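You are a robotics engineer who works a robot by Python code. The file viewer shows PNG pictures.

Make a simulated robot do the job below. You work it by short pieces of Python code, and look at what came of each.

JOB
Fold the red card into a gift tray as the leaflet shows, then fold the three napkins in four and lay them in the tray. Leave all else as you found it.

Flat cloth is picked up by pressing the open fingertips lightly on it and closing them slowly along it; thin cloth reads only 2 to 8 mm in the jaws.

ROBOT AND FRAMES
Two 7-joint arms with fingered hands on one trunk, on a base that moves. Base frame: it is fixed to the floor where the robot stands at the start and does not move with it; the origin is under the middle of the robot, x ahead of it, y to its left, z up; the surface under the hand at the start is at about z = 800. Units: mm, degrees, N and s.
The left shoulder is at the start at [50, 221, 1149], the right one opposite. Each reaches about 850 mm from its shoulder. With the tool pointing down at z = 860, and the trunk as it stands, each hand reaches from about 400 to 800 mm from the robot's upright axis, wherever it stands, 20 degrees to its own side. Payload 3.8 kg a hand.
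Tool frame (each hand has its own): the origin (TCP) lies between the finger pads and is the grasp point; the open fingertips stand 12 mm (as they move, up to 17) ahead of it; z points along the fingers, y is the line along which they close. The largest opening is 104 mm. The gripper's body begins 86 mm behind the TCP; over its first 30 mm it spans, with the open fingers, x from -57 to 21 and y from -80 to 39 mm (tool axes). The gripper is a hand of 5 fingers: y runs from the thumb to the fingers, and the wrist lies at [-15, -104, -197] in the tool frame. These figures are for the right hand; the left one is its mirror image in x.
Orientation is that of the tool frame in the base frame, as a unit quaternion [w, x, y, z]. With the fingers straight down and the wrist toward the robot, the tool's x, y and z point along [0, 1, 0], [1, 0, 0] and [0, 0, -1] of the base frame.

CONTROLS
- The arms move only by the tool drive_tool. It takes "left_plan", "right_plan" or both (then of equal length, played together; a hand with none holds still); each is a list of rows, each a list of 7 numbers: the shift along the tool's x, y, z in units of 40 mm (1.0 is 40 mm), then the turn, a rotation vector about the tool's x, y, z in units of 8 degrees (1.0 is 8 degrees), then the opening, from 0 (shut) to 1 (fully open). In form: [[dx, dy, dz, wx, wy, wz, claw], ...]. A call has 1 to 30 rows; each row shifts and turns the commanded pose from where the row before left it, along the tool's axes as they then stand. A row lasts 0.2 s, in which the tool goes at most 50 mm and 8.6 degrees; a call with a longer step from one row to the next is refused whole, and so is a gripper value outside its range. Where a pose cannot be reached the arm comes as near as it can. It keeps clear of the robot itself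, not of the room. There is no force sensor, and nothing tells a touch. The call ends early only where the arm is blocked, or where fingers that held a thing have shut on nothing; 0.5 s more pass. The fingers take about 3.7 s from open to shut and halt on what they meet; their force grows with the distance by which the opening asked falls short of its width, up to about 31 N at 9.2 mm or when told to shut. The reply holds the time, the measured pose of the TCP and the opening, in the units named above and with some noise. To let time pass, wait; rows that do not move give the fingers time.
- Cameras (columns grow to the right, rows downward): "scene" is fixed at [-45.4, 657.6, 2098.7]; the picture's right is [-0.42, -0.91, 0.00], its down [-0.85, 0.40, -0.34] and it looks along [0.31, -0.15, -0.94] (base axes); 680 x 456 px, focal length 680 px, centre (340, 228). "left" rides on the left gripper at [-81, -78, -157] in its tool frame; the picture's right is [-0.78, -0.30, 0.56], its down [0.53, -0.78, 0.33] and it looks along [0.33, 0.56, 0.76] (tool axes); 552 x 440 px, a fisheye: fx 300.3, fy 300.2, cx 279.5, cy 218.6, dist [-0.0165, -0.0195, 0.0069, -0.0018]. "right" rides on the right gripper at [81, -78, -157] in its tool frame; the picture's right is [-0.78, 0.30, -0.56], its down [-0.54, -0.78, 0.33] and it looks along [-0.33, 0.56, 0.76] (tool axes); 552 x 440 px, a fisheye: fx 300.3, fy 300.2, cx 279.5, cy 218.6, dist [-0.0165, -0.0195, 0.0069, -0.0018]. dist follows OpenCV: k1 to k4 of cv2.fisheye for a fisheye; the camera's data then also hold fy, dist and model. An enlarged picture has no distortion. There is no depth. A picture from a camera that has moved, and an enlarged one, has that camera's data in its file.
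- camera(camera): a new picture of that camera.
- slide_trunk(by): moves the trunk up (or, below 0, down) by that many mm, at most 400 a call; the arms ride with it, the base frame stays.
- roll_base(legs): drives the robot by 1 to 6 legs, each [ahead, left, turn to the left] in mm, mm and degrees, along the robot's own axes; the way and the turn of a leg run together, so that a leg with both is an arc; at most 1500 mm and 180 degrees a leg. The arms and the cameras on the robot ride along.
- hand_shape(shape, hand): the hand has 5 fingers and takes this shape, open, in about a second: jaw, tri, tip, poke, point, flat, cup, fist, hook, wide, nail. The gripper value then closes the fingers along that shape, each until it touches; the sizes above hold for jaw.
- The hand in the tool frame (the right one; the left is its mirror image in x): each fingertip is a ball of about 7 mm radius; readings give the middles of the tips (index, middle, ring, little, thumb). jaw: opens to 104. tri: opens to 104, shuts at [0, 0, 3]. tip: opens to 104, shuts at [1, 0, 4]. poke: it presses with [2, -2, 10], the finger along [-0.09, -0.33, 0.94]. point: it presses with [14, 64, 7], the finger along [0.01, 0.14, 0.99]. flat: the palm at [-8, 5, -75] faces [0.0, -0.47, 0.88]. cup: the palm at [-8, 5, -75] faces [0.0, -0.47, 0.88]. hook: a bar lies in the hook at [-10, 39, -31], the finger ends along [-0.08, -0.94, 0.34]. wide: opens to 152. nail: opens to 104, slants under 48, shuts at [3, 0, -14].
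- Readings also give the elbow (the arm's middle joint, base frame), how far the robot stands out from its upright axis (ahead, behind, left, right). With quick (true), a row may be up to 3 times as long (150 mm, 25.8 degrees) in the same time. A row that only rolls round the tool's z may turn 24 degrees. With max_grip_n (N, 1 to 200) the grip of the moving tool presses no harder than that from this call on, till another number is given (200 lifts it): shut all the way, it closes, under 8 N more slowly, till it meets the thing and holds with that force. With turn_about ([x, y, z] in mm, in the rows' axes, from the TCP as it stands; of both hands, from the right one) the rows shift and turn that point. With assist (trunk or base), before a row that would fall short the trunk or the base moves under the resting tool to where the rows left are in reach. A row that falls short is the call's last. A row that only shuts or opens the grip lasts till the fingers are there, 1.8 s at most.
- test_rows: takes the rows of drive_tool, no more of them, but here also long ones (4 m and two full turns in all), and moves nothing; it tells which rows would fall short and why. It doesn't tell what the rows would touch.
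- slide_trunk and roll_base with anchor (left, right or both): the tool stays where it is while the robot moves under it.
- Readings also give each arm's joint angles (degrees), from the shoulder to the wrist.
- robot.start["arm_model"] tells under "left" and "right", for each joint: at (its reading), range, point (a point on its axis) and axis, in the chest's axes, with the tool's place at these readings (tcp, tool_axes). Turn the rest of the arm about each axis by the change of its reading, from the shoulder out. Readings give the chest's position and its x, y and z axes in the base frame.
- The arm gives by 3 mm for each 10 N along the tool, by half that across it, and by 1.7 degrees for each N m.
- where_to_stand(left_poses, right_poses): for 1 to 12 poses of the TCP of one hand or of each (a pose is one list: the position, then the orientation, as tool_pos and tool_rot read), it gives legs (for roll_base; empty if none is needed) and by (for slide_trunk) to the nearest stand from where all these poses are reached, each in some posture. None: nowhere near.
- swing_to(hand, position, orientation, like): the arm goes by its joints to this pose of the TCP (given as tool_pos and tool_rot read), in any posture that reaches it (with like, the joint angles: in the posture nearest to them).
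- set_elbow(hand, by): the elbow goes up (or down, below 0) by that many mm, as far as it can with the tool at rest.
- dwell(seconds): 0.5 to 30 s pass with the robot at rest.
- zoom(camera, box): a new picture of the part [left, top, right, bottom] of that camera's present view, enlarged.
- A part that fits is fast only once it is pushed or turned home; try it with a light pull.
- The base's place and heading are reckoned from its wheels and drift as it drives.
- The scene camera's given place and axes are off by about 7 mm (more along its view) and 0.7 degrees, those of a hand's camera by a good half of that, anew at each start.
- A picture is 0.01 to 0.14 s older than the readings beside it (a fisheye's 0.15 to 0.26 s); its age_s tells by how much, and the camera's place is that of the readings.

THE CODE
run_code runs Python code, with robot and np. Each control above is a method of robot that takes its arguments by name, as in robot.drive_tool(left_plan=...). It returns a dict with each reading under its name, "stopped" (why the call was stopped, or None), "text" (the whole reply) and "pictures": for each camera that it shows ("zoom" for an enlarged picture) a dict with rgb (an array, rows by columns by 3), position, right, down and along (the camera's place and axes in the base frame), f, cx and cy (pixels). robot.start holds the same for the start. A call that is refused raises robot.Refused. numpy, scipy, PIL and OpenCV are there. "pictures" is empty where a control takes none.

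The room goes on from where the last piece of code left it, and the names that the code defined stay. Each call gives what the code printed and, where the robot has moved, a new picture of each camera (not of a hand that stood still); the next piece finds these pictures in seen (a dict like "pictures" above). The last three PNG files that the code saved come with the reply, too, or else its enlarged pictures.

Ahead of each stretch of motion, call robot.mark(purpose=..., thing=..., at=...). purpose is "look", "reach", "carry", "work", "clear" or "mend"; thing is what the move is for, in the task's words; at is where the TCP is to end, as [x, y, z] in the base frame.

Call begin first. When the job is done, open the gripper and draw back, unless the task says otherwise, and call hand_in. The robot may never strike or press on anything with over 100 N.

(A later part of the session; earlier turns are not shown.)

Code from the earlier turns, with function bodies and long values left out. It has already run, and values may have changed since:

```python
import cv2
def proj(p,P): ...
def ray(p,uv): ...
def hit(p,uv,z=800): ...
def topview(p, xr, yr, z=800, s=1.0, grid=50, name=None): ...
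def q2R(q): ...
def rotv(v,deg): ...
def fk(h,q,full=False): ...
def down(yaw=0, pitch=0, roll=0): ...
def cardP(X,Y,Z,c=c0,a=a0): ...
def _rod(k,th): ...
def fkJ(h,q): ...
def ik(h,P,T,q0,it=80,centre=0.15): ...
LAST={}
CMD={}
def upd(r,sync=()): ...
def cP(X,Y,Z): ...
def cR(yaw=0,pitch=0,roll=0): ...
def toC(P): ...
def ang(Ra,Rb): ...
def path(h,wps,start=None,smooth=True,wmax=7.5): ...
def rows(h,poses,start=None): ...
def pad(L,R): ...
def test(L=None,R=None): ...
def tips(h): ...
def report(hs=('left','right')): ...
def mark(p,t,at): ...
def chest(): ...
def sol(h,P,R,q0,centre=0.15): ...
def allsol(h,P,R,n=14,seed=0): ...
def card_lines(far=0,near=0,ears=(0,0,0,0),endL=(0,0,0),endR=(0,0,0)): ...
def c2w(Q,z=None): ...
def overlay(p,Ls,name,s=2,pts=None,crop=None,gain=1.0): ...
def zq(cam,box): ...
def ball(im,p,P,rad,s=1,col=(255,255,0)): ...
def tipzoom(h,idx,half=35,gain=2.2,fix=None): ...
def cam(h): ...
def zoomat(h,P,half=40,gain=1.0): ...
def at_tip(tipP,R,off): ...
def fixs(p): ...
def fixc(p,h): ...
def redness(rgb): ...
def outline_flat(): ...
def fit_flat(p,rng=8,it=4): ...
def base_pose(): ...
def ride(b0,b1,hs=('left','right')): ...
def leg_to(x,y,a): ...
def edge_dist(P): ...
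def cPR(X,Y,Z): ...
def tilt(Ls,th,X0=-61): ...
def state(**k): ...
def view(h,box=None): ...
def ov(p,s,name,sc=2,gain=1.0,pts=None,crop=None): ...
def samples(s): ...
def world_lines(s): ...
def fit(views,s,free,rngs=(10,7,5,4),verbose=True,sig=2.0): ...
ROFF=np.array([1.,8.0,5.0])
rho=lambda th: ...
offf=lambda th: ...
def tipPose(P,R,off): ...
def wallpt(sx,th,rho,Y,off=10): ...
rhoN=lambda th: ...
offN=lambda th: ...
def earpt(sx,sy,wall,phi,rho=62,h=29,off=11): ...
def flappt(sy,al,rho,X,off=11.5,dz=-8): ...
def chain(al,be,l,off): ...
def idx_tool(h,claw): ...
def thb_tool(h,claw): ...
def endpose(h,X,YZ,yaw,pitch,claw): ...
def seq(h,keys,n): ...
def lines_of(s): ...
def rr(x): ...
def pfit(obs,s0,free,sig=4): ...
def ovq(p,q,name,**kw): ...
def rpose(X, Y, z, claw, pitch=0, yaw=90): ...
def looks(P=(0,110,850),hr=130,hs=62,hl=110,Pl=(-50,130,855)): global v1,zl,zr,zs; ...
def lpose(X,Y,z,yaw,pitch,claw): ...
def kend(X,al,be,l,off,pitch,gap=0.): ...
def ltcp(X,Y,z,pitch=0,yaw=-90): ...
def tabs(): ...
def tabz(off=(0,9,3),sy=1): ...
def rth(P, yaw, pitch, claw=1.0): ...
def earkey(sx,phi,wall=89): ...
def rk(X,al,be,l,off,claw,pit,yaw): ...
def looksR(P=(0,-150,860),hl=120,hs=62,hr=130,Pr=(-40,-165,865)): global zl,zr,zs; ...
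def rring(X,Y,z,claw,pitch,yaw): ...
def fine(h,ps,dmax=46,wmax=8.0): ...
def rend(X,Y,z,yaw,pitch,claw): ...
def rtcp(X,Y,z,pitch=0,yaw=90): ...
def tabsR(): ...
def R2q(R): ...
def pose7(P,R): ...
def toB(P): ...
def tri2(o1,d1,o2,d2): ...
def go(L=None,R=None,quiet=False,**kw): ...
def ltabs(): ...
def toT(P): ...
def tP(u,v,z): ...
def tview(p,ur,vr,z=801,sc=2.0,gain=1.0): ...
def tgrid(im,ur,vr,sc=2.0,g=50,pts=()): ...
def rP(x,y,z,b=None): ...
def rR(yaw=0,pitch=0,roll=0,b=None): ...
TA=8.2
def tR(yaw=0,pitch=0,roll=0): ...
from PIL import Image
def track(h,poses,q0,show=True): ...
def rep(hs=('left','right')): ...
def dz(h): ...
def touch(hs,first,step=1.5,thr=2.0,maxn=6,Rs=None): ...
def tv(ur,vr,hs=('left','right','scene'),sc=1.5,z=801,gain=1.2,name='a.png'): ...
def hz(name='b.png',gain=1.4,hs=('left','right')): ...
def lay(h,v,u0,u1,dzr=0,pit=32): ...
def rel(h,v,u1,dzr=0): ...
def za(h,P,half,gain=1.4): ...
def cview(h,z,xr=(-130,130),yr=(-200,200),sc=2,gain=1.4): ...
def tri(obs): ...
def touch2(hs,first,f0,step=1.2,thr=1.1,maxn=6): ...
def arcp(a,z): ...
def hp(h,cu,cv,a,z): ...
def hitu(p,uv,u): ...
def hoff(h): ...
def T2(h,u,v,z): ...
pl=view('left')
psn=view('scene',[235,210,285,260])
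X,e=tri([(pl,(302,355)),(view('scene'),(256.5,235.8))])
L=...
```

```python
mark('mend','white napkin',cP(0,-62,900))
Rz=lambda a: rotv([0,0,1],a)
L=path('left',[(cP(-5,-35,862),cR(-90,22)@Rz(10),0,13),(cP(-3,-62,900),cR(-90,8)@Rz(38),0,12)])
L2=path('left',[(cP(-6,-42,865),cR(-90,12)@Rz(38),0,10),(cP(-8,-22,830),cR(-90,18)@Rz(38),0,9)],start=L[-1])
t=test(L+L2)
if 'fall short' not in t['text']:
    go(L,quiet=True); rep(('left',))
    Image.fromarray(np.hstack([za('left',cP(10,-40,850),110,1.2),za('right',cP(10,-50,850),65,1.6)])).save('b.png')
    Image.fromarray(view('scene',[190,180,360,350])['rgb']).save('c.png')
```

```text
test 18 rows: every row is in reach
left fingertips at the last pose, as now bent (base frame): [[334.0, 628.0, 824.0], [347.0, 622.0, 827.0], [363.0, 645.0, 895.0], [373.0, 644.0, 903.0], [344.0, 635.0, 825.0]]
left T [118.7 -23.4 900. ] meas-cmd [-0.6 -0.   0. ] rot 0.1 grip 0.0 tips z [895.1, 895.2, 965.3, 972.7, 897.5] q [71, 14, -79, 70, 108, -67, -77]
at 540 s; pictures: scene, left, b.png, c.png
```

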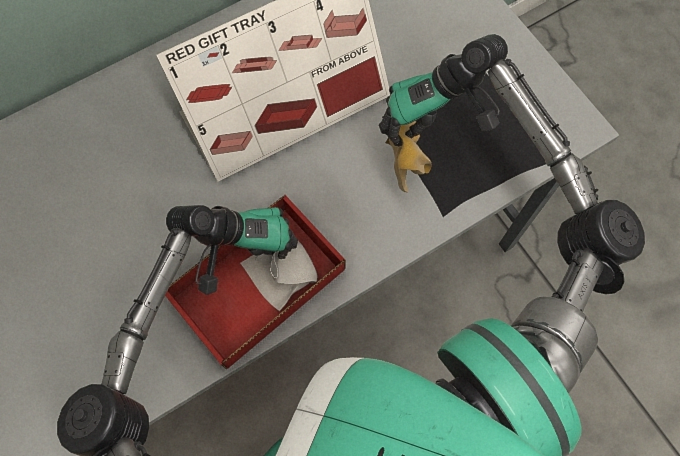

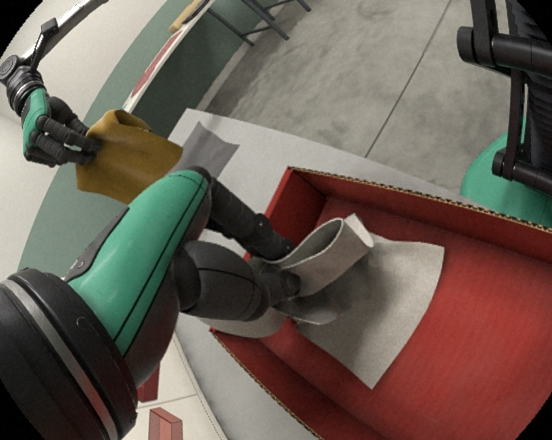

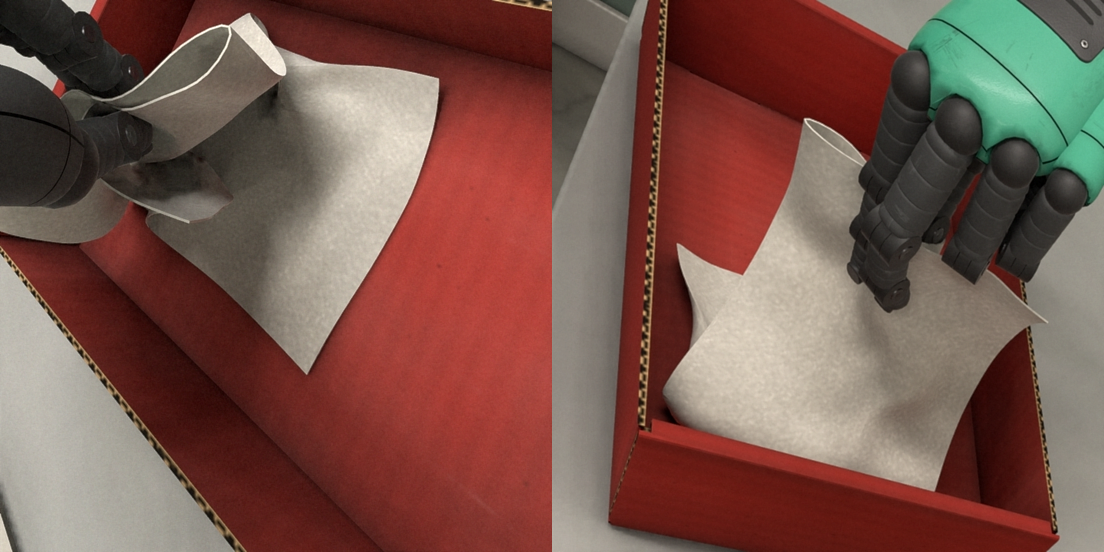

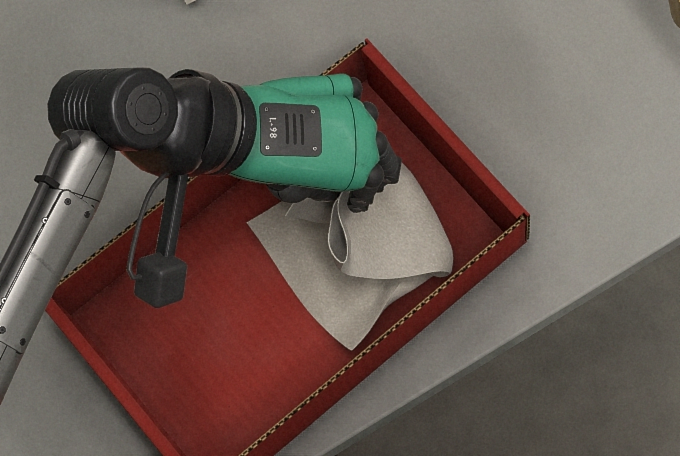

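```python
zs=view('scene',[245,215,285,255]); zl=view('left',[270,270,370,370])
Image.fromarray(zs['rgb']).save('c.png'); Image.fromarray(np.clip(zl['rgb']*1.6,0,255).astype(np.uint8)).save('b.png'); print(zs['rgb'].shape)
Image.fromarray(cview('scene',803,gain=1)).save('a.png')
```

```text
(456, 680, 3)
at 540 s; pictures: c.png, b.png, a.png
```

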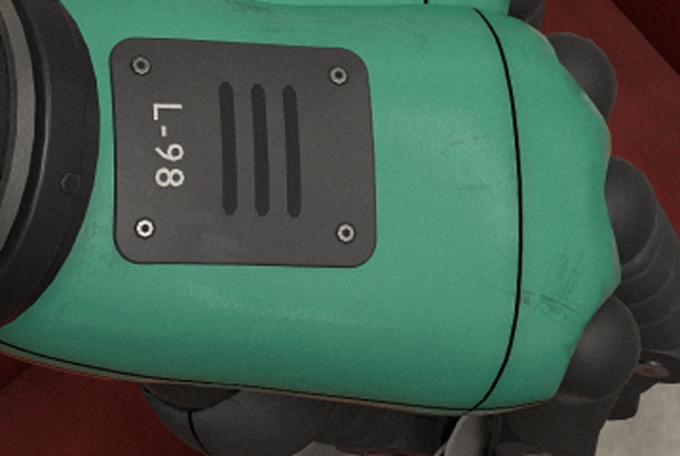

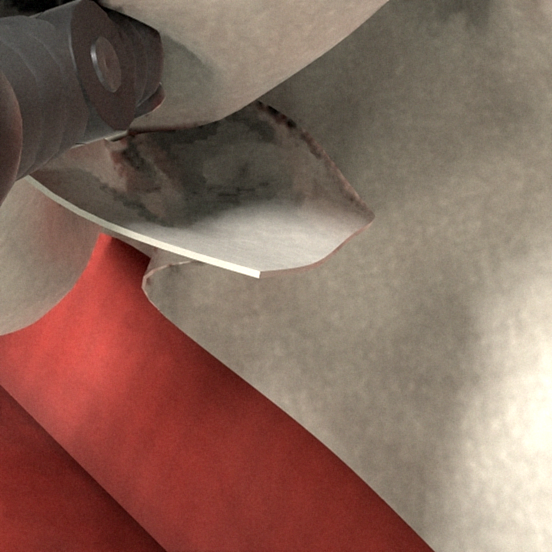

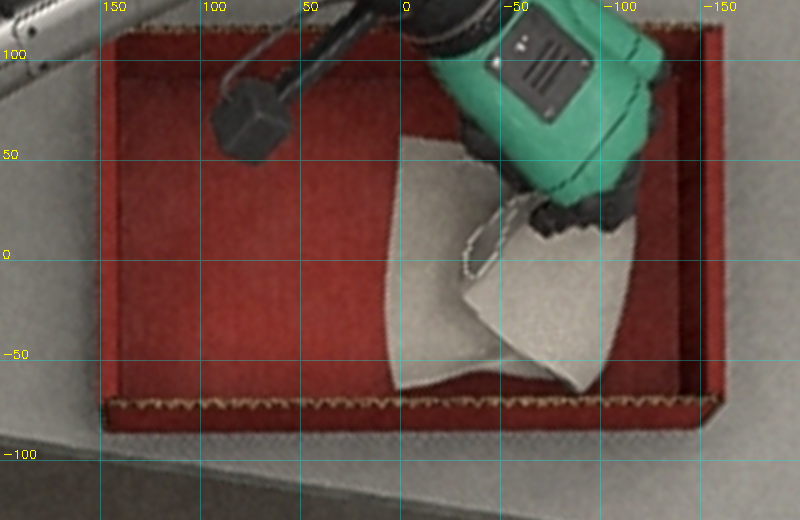

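```python
zs=view('scene',[190,180,360,350])
X,e=tri([(zl,(260,273)),(zs,(286,215))]); print(toC(X),e,toC(CMD['left'][0]))
uv=proj(view('scene'),np.array([X]))[0]; print(uv)
z2=view('scene',[int(uv[0])-30,int(uv[1])-20,int(uv[0])+30,int(uv[1])+20]); im=z2['rgb'].copy()
for z in (830,845,860):
    q=proj(z2,np.array([hit(zl,(260,273),z)]))[0]; cv2.circle(im,(int(q[0]),int(q[1])),4,(0,255,255),1); print(z,toC(hit(zl,(260,273),z)))
Image.fromarray(im).save('c.png')
```

```text
[ 10.2 -13.8 912.1] [2.3, 2.3] [ -3. -62. 900.]
[255.46930496 261.27004156]
830 [ 26.1 -64.8 830. ]
845 [ 22.8 -55.3 845. ]
860 [ 19.5 -45.9 860. ]
at 540 s; pictures: c.png
```

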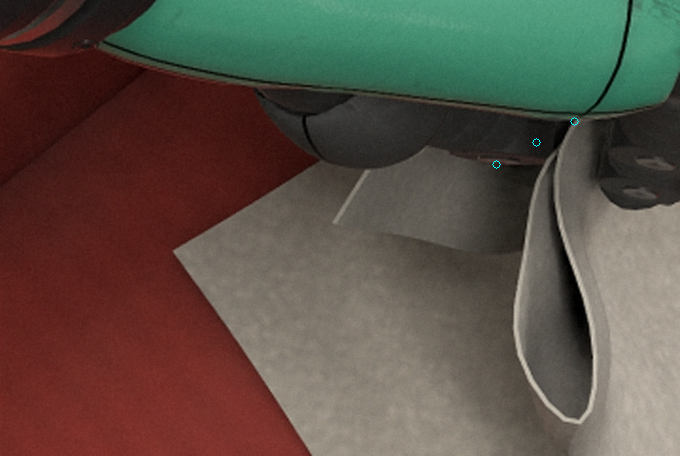

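```python
mark('work','white napkin',cP(45,15,838))
L=path('left',[(cP(-8,-45,872),cR(-90,5)@Rz(25),0,10),(cP(-10,-30,845),cR(-90,4)@Rz(15),0,9),(cP(-10,-30,845),None,0.17,9,4)])
go(L,quiet=True); rep(('left',))
a=np.hstack([za('left',cP(0,-30,830),110,1.2),za('right',cP(10,-50,840),65,1.6)])
Image.fromarray(a).save('b.png'); Image.fromarray(view('scene',[215,215,335,325])['rgb']).save('c.png')
```

```text
left T [106.5   7.1 845.3] meas-cmd [-0.9 -0.2  0.3] rot 0.3 grip 17.1 tips z [842.5, 842.9, 901.1, 906.6, 841.6] q [67, 24, -85, 83, 97, -50, -51]
at 544 s; pictures: scene, left, b.png, c.png
```

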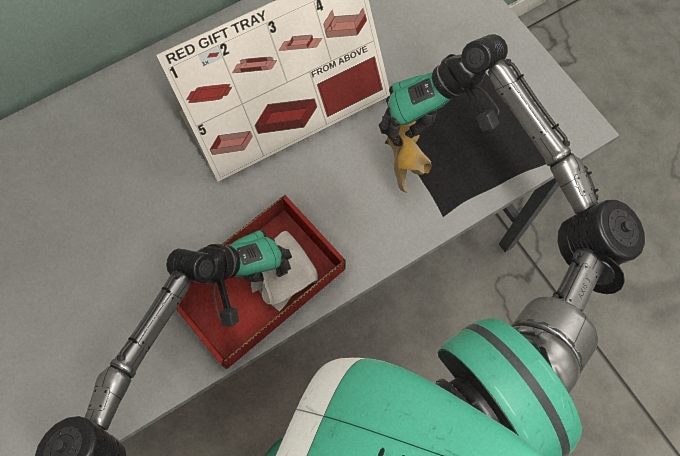

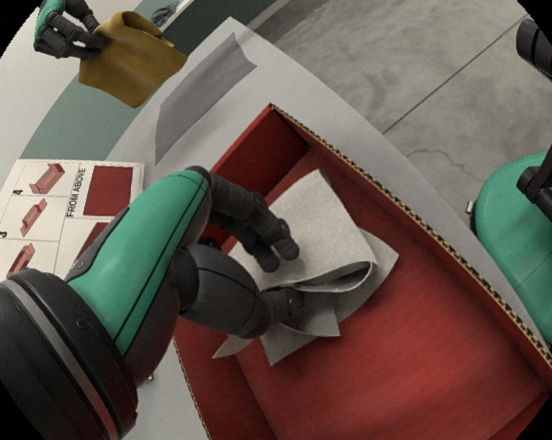

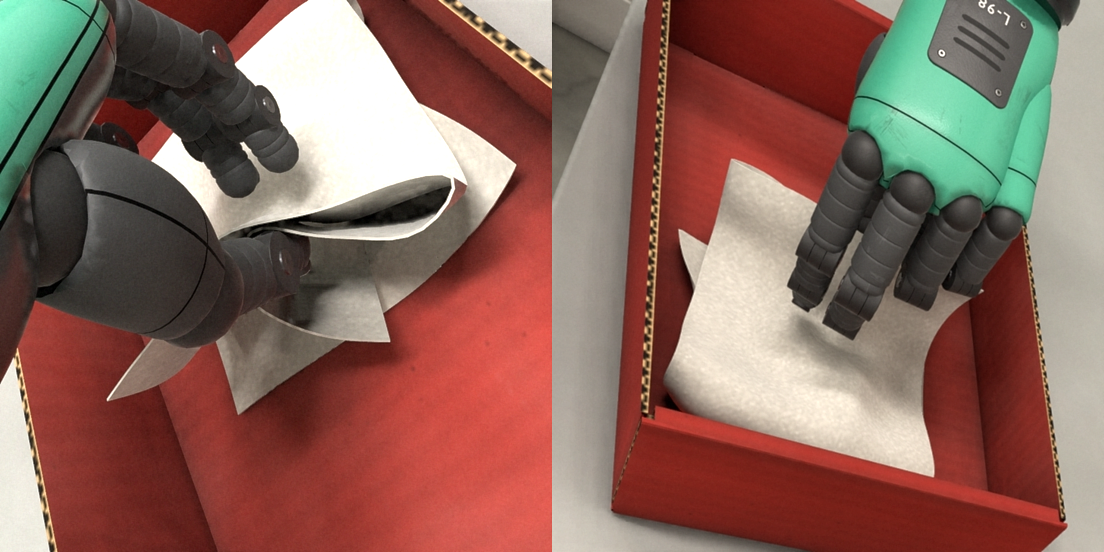

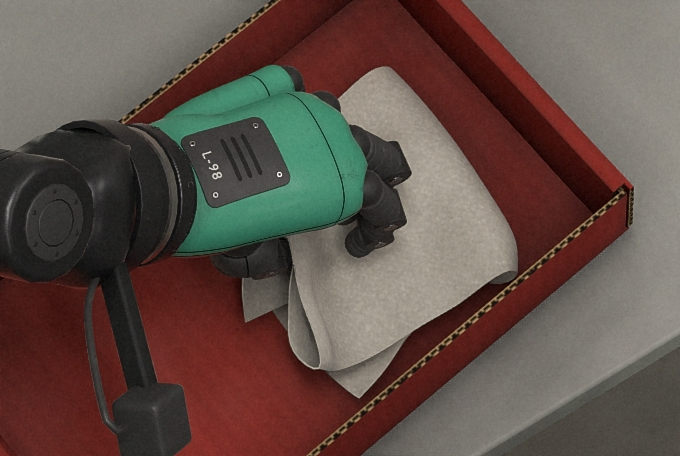

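```python
ex=cP(1,0,0)-cP(0,0,0)
sg=1 if cR(-90,30,20)[:,2]@ex>0 else -1
Rw=cR(-90,30,sg*20); print(sg,Rw[:,2]@ex)
def atth(P,R,c,h='left'): return P-R@np.array([0,-(7.6+52*c),2.6])
Rm=cR(-95,18,sg*10)
L=path('left',[(atth(cP(10,-13,834),Rm,0.22),Rm,0.22,7),(atth(cP(35,-10,824),Rw,0.25),Rw,0.25,7),(atth(cP(58,-6,819),Rw,0.25),Rw,0.25,7),(atth(cP(58,25,821),Rw,0.25),Rw,0.25,9),(cP(25,40,900),cR(-90,12),0.35,20)])
t=test(L)
if 'fall short' not in t['text']:
    go(L,quiet=True); rep(('left',))
    Image.fromarray(np.hstack([za('left',cP(0,-45,815),90,1.2),za('right',cP(0,-50,820),60,1.6)])).save('b.png'); Image.fromarray(view('scene',[215,215,335,325])['rgb']).save('c.png')
    Image.fromarray(np.hstack([cview(h,808,gain=1.1) for h in('left','scene')])).save('a.png')
```

```text
1 0.2961981327260162
test 19 rows: every row is in reach
left fingertips at the last pose, as now bent (base frame): [[352.0, 681.0, 899.0], [370.0, 685.0, 899.0], [375.0, 724.0, 953.0], [384.0, 730.0, 959.0], [352.0, 714.0, 893.0]]
left T [130.5  82.4 900. ] meas-cmd [-0.8  0.6  0. ] rot 0.5 grip 36.0 tips z [902.0, 901.6, 953.5, 958.4, 891.7] q [66, 42, -79, 96, 100, -43, -44]
at 548 s; pictures: scene, left, b.png, c.png, a.png
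```

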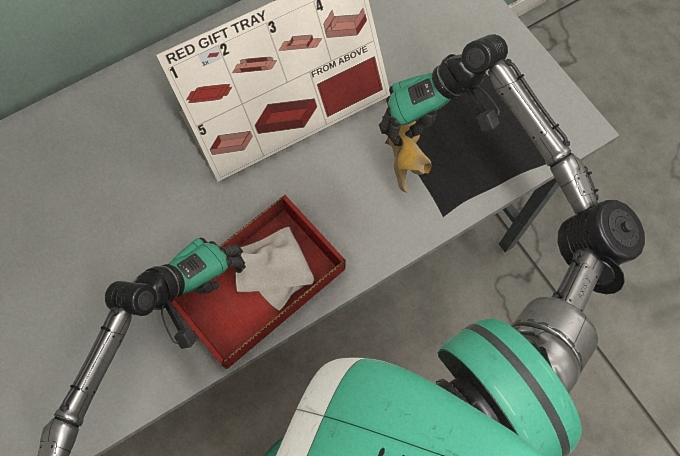

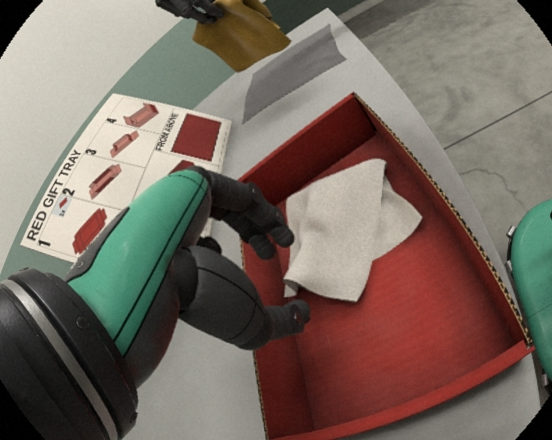

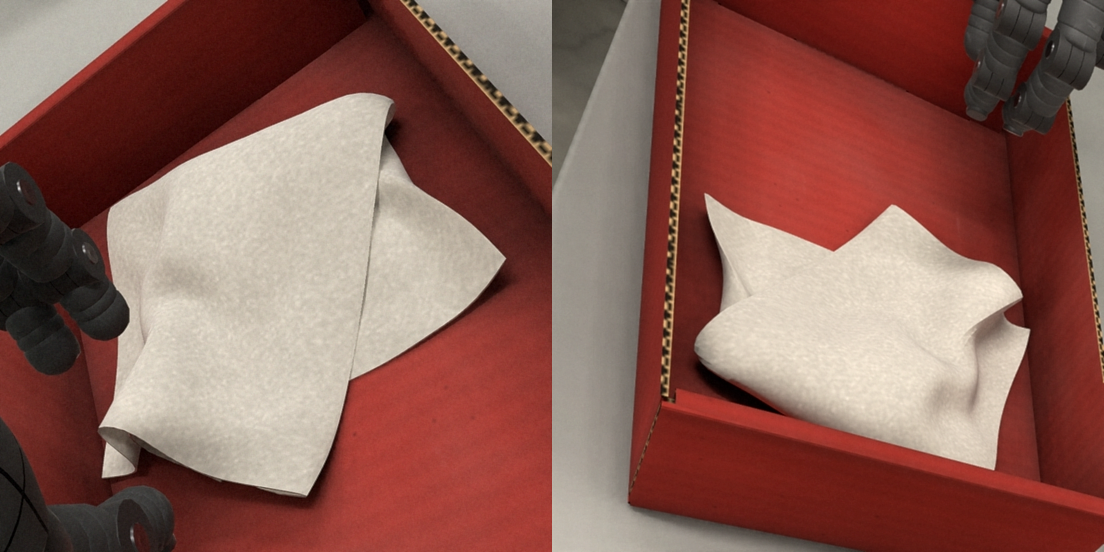

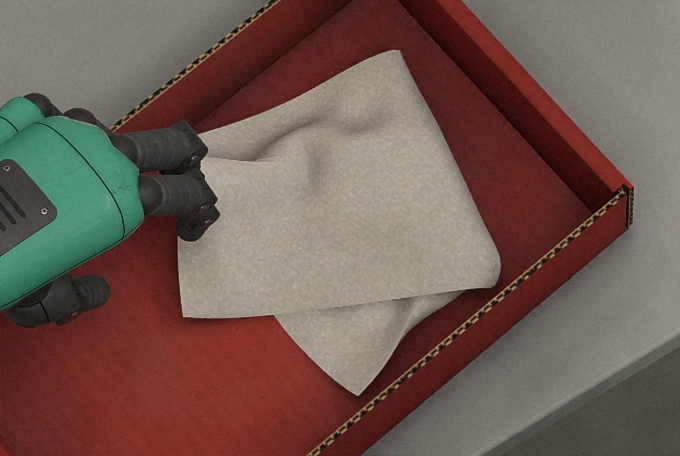

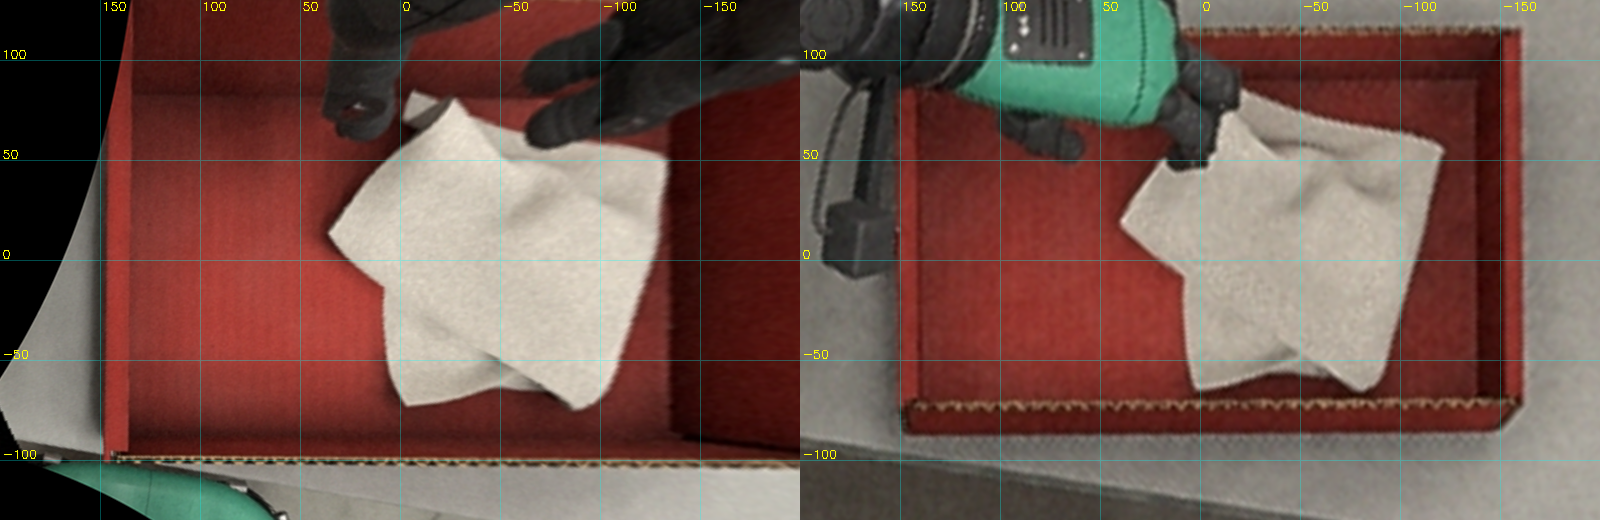

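```python
Py=CMD['right'][0]-ROFF
Image.fromarray(np.hstack([za('left',Py-[0,0,40],65,1.7),za('right',Py-[0,0,50],120,1.8)])).save('b.png')
Image.fromarray(view('scene',[365,110,455,200])['rgb']).save('c.png')
```

```text
at 548 s; pictures: b.png, c.png
```

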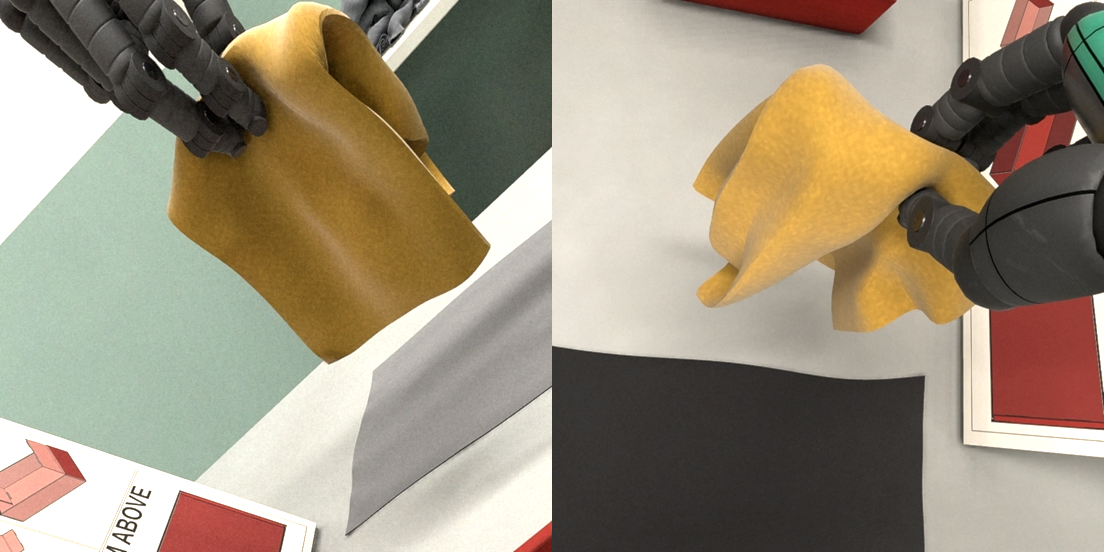

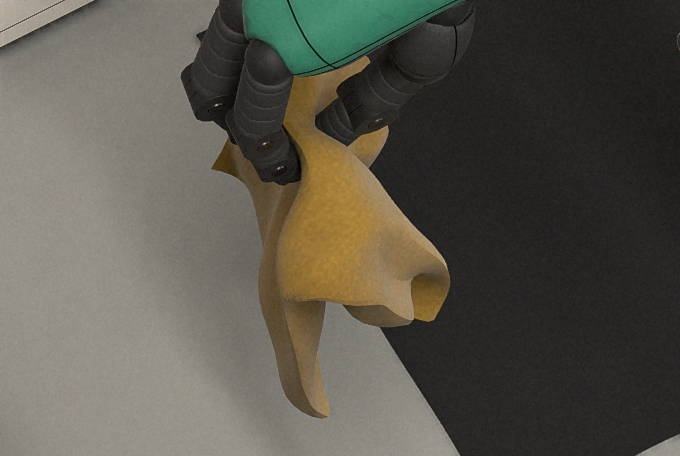

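```python
mark('mend','yellow napkin',tP(75,380,826))
r=robot.roll_base(legs=[leg_to(*np.r_[tP(-435,400,0)[:2],TA])]); upd(r,('left','right')); print(r['stopped'],base_pose()); rep()
R=path('right',[(tP(20,250,1000),tR(25,2),0,28),(tP(-28,370,930),tR(0,2),0,24),(tP(-15,380,895),None,0,14),(tP(25,380,855),tR(0,-5),0,13),(tP(72,380,827),tR(0,-10),0,12)])
L=path('left',[(tP(0,560,900),tR(-50,20),0.4,25),(tP(-50,640,850),tR(-25,45),0.45,22,8)])
t=test(L,R)
if 'fall short' not in t['text']:
    go(L,R,quiet=True); rep(); tv((-80,200),(250,500),hs=('left','right','scene'),sc=2.4)
    Image.fromarray(np.hstack([za('left',tP(10,380,805),70,1.5),za('right',tP(20,380,805),100,1.6)])).save('b.png')
```

```text
None [-254.7  937.1    8.8]
left T [ 26.6 419.2 900.4] meas-cmd [0. 0. 0.] rot 0.0 grip 36.0 tips z [902.3, 901.9, 953.8, 958.7, 892.1] q [66, 42, -79, 96, 100, -43, -44]
right T [  44.    29.8 1021.1] meas-cmd [0. 0. 0.] rot 0.0 grip 8.8 tips z [1017.2, 1018.2, 1086.6, 1090.9, 1021.1] q [43, 66, -23, 83, 104, -87, -63]
test 28 rows: every row is in reach
left fingertips at the last pose, as now bent (base frame): [[115.0, 1210.0, 865.0], [120.0, 1227.0, 865.0], [63.0, 1262.0, 885.0], [60.0, 1274.0, 887.0], [82.0, 1229.0, 829.0]]
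right fingertips at the last pose, as now bent (base frame): [[264.0, 996.0, 821.0], [266.0, 979.0, 822.0], [267.0, 962.0, 892.0], [267.0, 950.0, 897.0], [252.0, 987.0, 827.0]]
left T [-50.3 639.7 850.1] meas-cmd [-0.2 -0.3  0.1] rot 0.3 grip 46.2 tips z [868.2, 868.5, 885.1, 887.4, 826.4] q [-37, 44, 0, 118, 8, 12, 25]
right T [ 71.8 379.7 825.9] meas-cmd [-0.2 -0.3 -1.1] rot 0.1 grip 8.8 tips z [819.7, 820.9, 891.3, 895.9, 827.2] q [45, 19, -58, 89, 22, -81, 54]
at 558 s; pictures: scene, right, left, a.png, b.png
```

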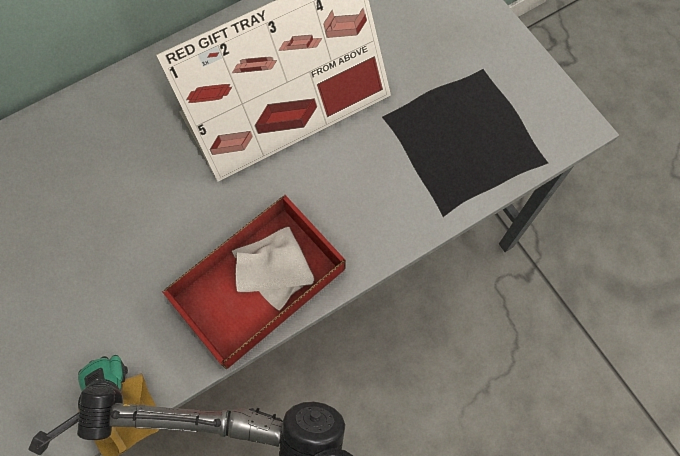

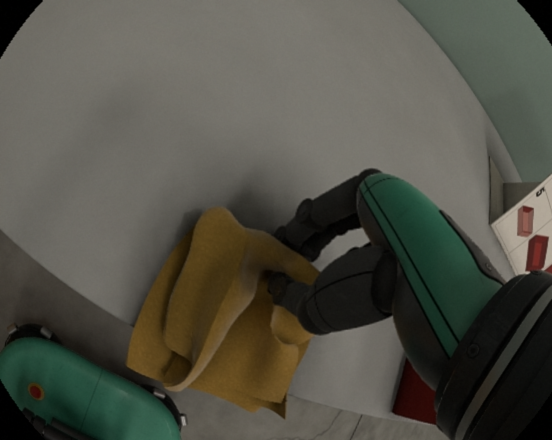

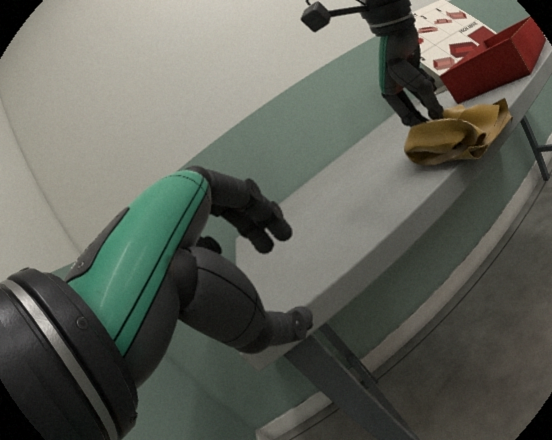

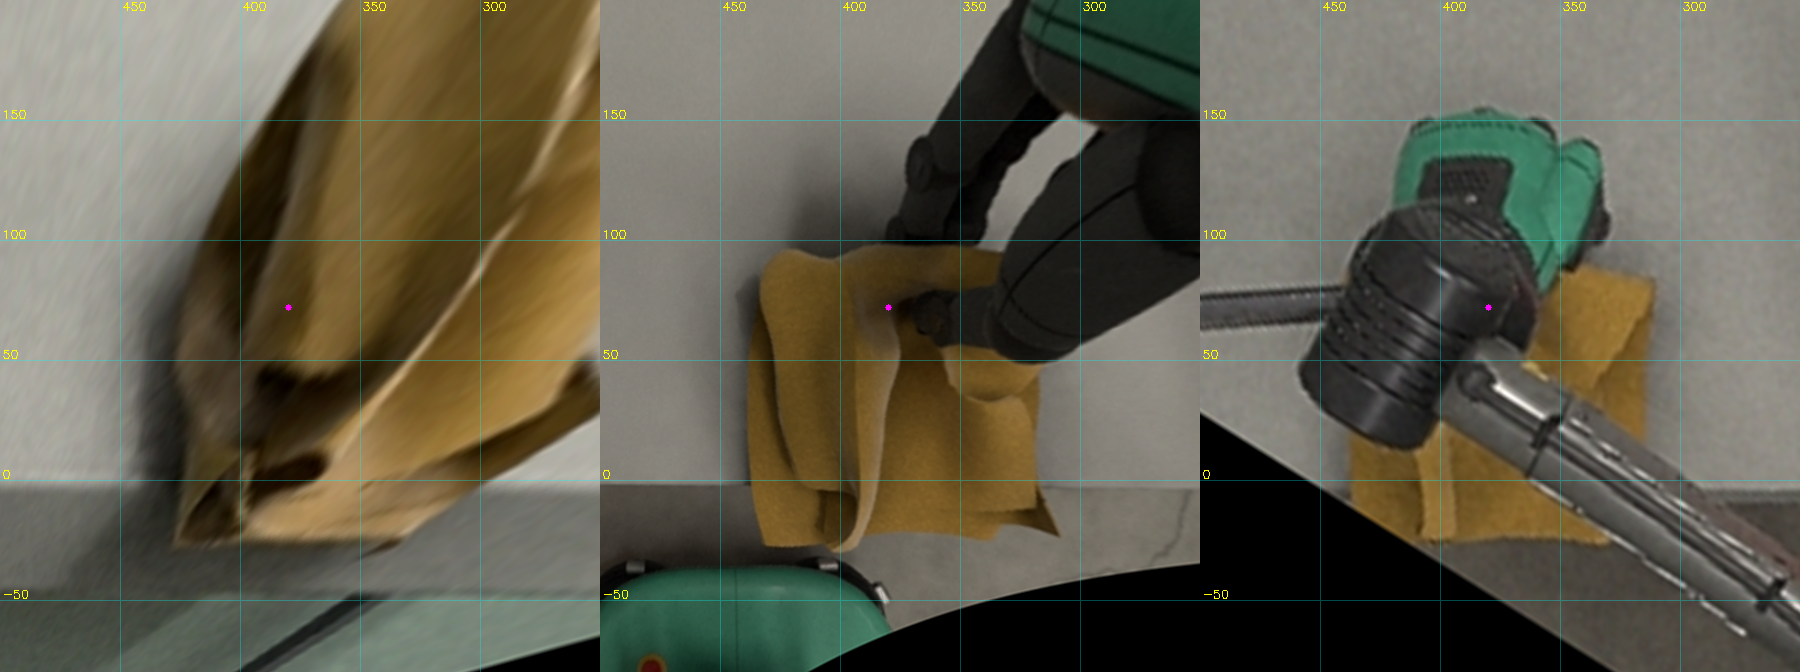

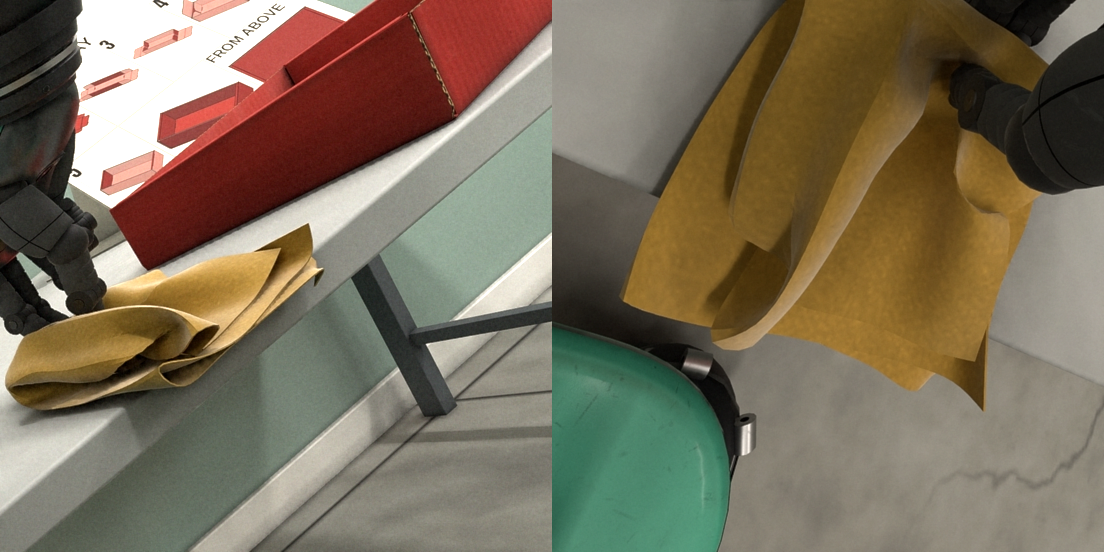

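```python
mark('mend','yellow napkin',tP(-70,300,850))
R=path('right',[(tP(78,380,827),None,0.2,5,3),(tP(88,380,835),tR(0,-6),0.35,6,3),(tP(85,375,885),tR(3,5),0.4,18),(tP(0,310,890),tR(15,35),0.35,22),(tP(-70,285,850),tR(22,55),0.3,18)])
L=path('left',[(tP(-50,640,850),tR(-25,45),0.45,22,8),(tP(-65,490,860),tR(-25,50),0.35,16)])
t=test(L,R)
if 'fall short' not in t['text']:
    go(L,R,quiet=True); rep(); tv((-80,200),(250,500),hs=('scene',),sc=3)
    Image.fromarray(np.hstack([za('left',tP(0,370,810),75,1.5),za('right',tP(0,370,810),95,1.7)])).save('b.png')
    Image.fromarray(view('scene',[65,365,185,456])['rgb']).save('c.png')
```

```text
test 19 rows: every row is in reach
left fingertips at the last pose, as now bent (base frame): [[123.0, 1059.0, 880.0], [128.0, 1075.0, 880.0], [66.0, 1112.0, 891.0], [64.0, 1124.0, 893.0], [88.0, 1079.0, 834.0]]
right fingertips at the last pose, as now bent (base frame): [[133.0, 884.0, 856.0], [140.0, 869.0, 856.0], [93.0, 822.0, 884.0], [95.0, 809.0, 884.0], [126.0, 870.0, 845.0]]
left T [-65.1 489.5 860.7] meas-cmd [-0.1 -0.5  0.7] rot 0.4 grip 36.8 tips z [877.3, 876.8, 890.0, 894.5, 838.9] q [-32, 21, -16, 122, -3, 5, 10]
right T [-70.4 285.5 848.5] meas-cmd [-0.5  0.4 -1.5] rot 0.2 grip 31.1 tips z [863.6, 864.7, 874.7, 877.7, 827.2] q [2, 60, -64, 118, -95, -51, 129]
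at 563 s; pictures: scene, right, left, a.png, b.png, c.png
```

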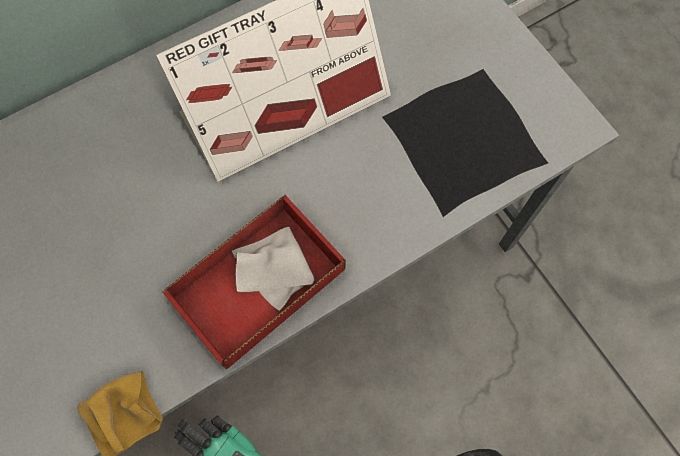

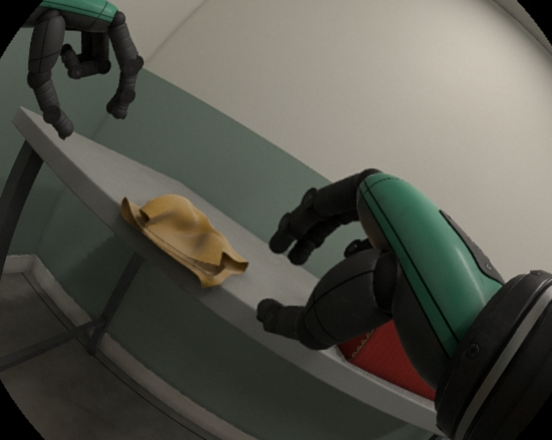

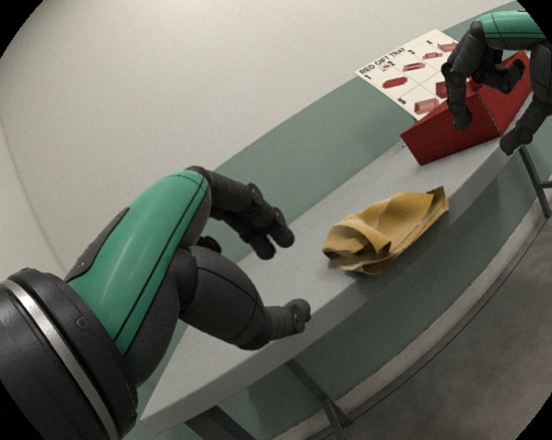

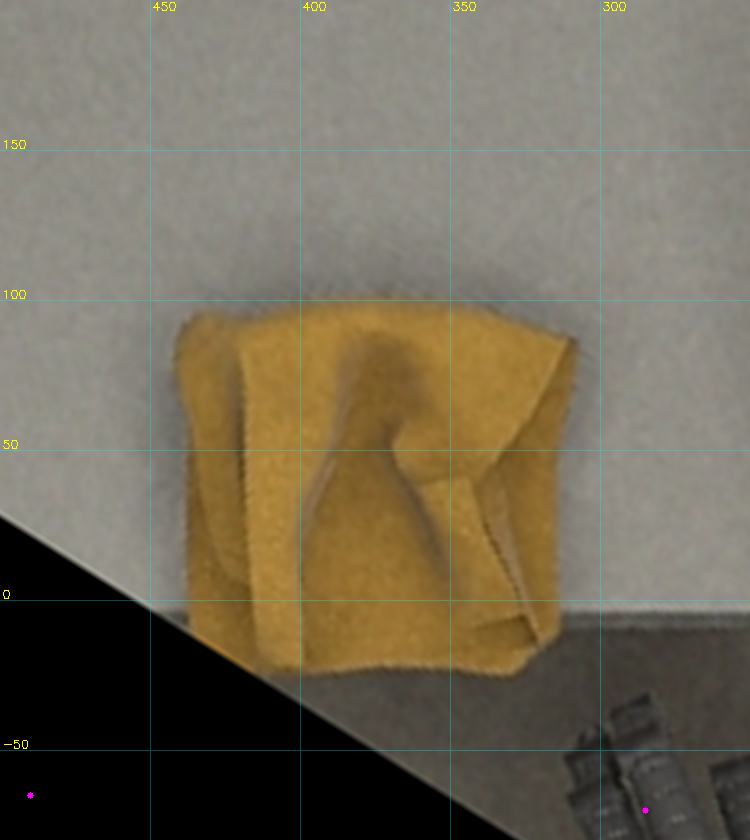

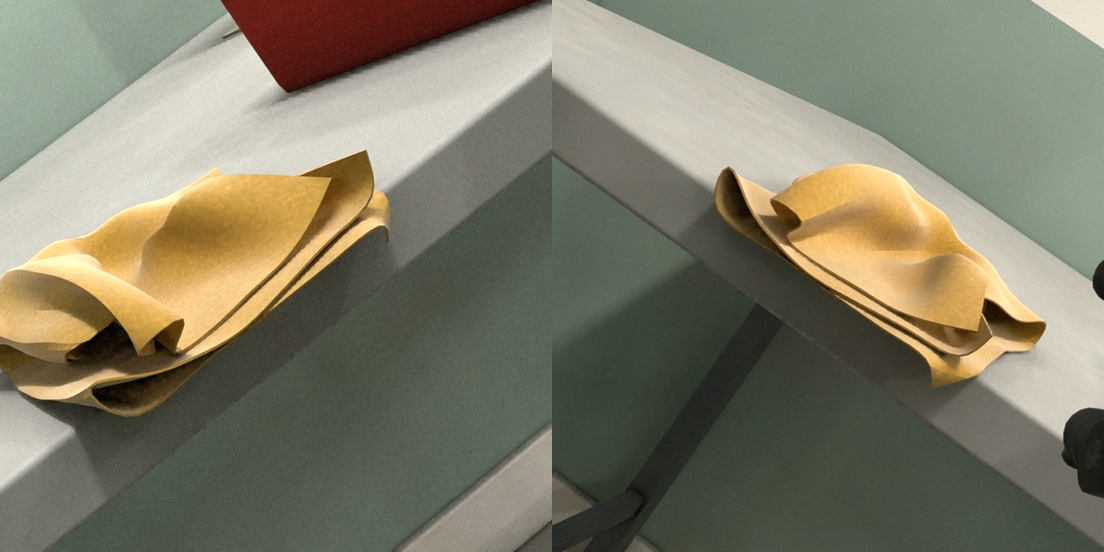

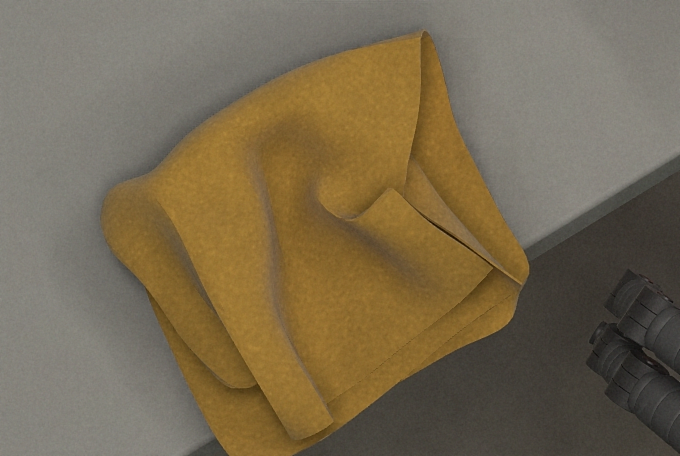

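```python
mark('mend','yellow napkin',tP(33,357,826))
R=path('right',[(T2('right',-10,325,880),tR(10,25),0.3,20),(T2('right',32,350,860),tR(0,2),0.28,15),(T2('right',32,350,824),None,0.28,9)])
t=test(None,R)
if 'fall short' not in t['text']:
    go(None,R,quiet=True); rep(('right',))
    a=za('left',tP(20,350,820),55,1.5)
    PR=CMD['right'][0].copy()
    R=path('right',[(PR,None,0,4,6),(PR,None,0,4,2)],smooth=False)
    go(None,R,quiet=True,max_grip_n=15); rep(('right',)); print(LAST['right_fingertips'])
    Image.fromarray(np.hstack([a,za('left',tP(20,350,820),55,1.5),za('right',tP(25,350,820),70,1.7)])).save('b.png')
```

```text
test 13 rows: every row is in reach
right fingertips at the last pose, as now bent (base frame): [[242.0, 971.0, 825.0], [246.0, 954.0, 825.0], [216.0, 932.0, 884.0], [217.0, 921.0, 890.0], [198.0, 955.0, 824.0]]
right T [ 33.9 357.9 827.3] meas-cmd [-0.1 -0.1 -1.2] rot 0.2 grip 29.7 tips z [823.2, 823.5, 883.1, 889.4, 823.5] q [32, 27, -56, 107, 5, -78, 59]
right T [ 33.8 358.  827.6] meas-cmd [-0.2  0.  -0.9] rot 0.2 grip 9.4 tips z [823.9, 825.1, 893.1, 897.9, 827.4] q [32, 27, -56, 107, 5, -78, 59]
[[8.0, 11.8, 4.2], [-8.3, 8.9, 2.8], [-25.4, -4.7, -65.8], [-37.7, -5.9, -70.7], [2.1, -2.4, 0.1]]
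at 568 s; pictures: scene, right, b.png
```

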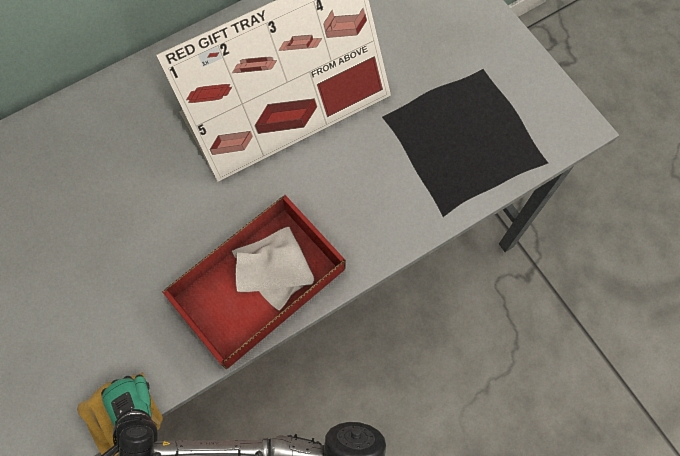

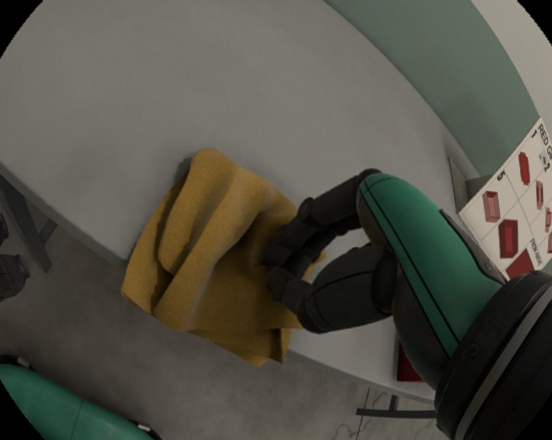

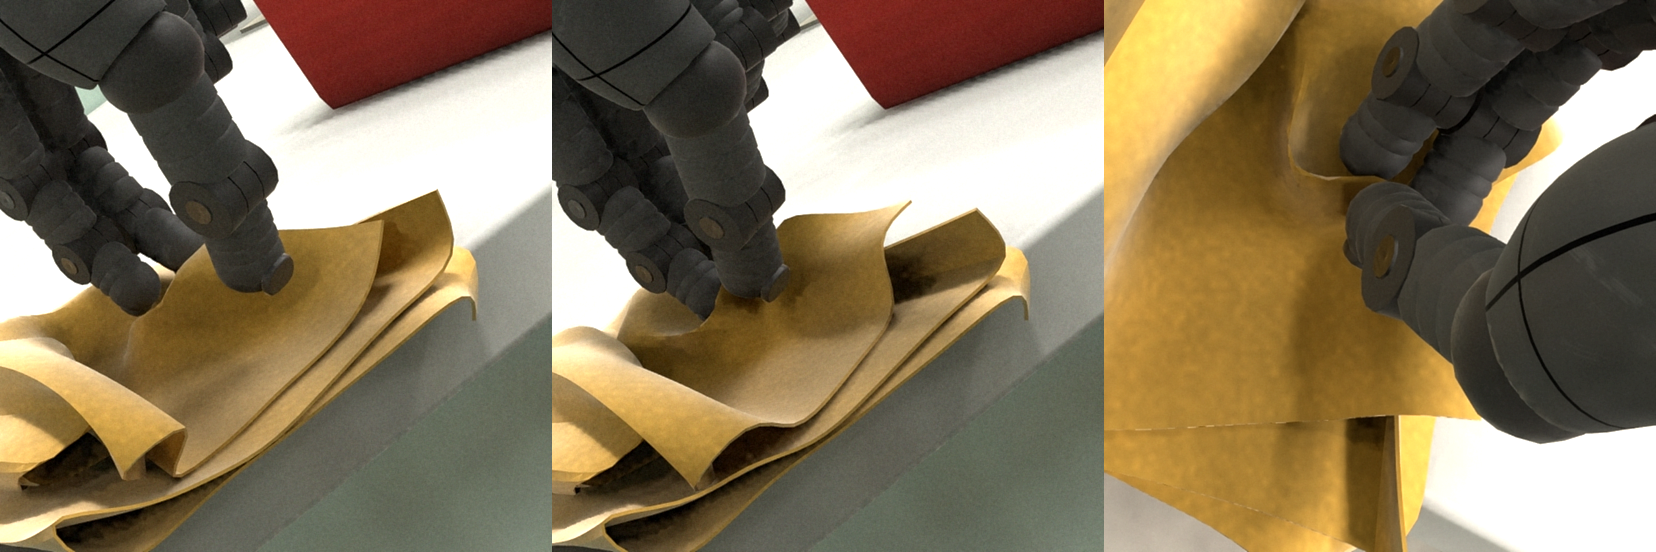

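```python
mark('mend','yellow napkin',tP(110,330,1140))
R=path('right',[(T2('right',40,350,860),None,0,12),(T2('right',90,340,1000),tR(0,8),0,25),(T2('right',110,330,1130),tR(0,20),0,25)])
L=path('left',[(tP(-60,520,870),None,0.35,12,4),(tP(0,560,960),tR(-35,55),0.4,14)])
t=test(L,R)
if 'fall short' not in t['text']:
    go(L,R,quiet=True); rep()
    Image.fromarray(np.hstack([za('left',tP(110,330,990),135,1.5),za('right',tP(110,330,1020),130,1.7)])).save('b.png')
    Image.fromarray(view('scene',[0,290,200,456])['rgb']).save('c.png')
```

```text
test 16 rows: every row is in reach
left fingertips at the last pose, as now bent (base frame): [[171.0, 1137.0, 978.0], [179.0, 1153.0, 978.0], [127.0, 1197.0, 986.0], [127.0, 1211.0, 989.0], [148.0, 1158.0, 937.0]]
right fingertips at the last pose, as now bent (base frame): [[313.0, 959.0, 1134.0], [312.0, 942.0, 1134.0], [279.0, 921.0, 1194.0], [278.0, 908.0, 1198.0], [299.0, 951.0, 1133.0]]
left T [7.000e-01 5.596e+02 9.606e+02] meas-cmd [ 0.8 -0.3  0.6] rot 0.3 grip 41.3 tips z [981.0, 981.3, 985.5, 989.6, 935.7] q [-20, 51, -9, 125, 11, 8, 28]
right T [ 111.4  337.5 1133.7] meas-cmd [-0.5 -0.6 -0.8] rot 0.2 grip 6.6 tips z [1133.5, 1134.1, 1194.0, 1198.2, 1132.8] q [58, 23, -41, 115, 16, -97, 46]
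at 572 s; pictures: scene, right, left, b.png, c.png
```

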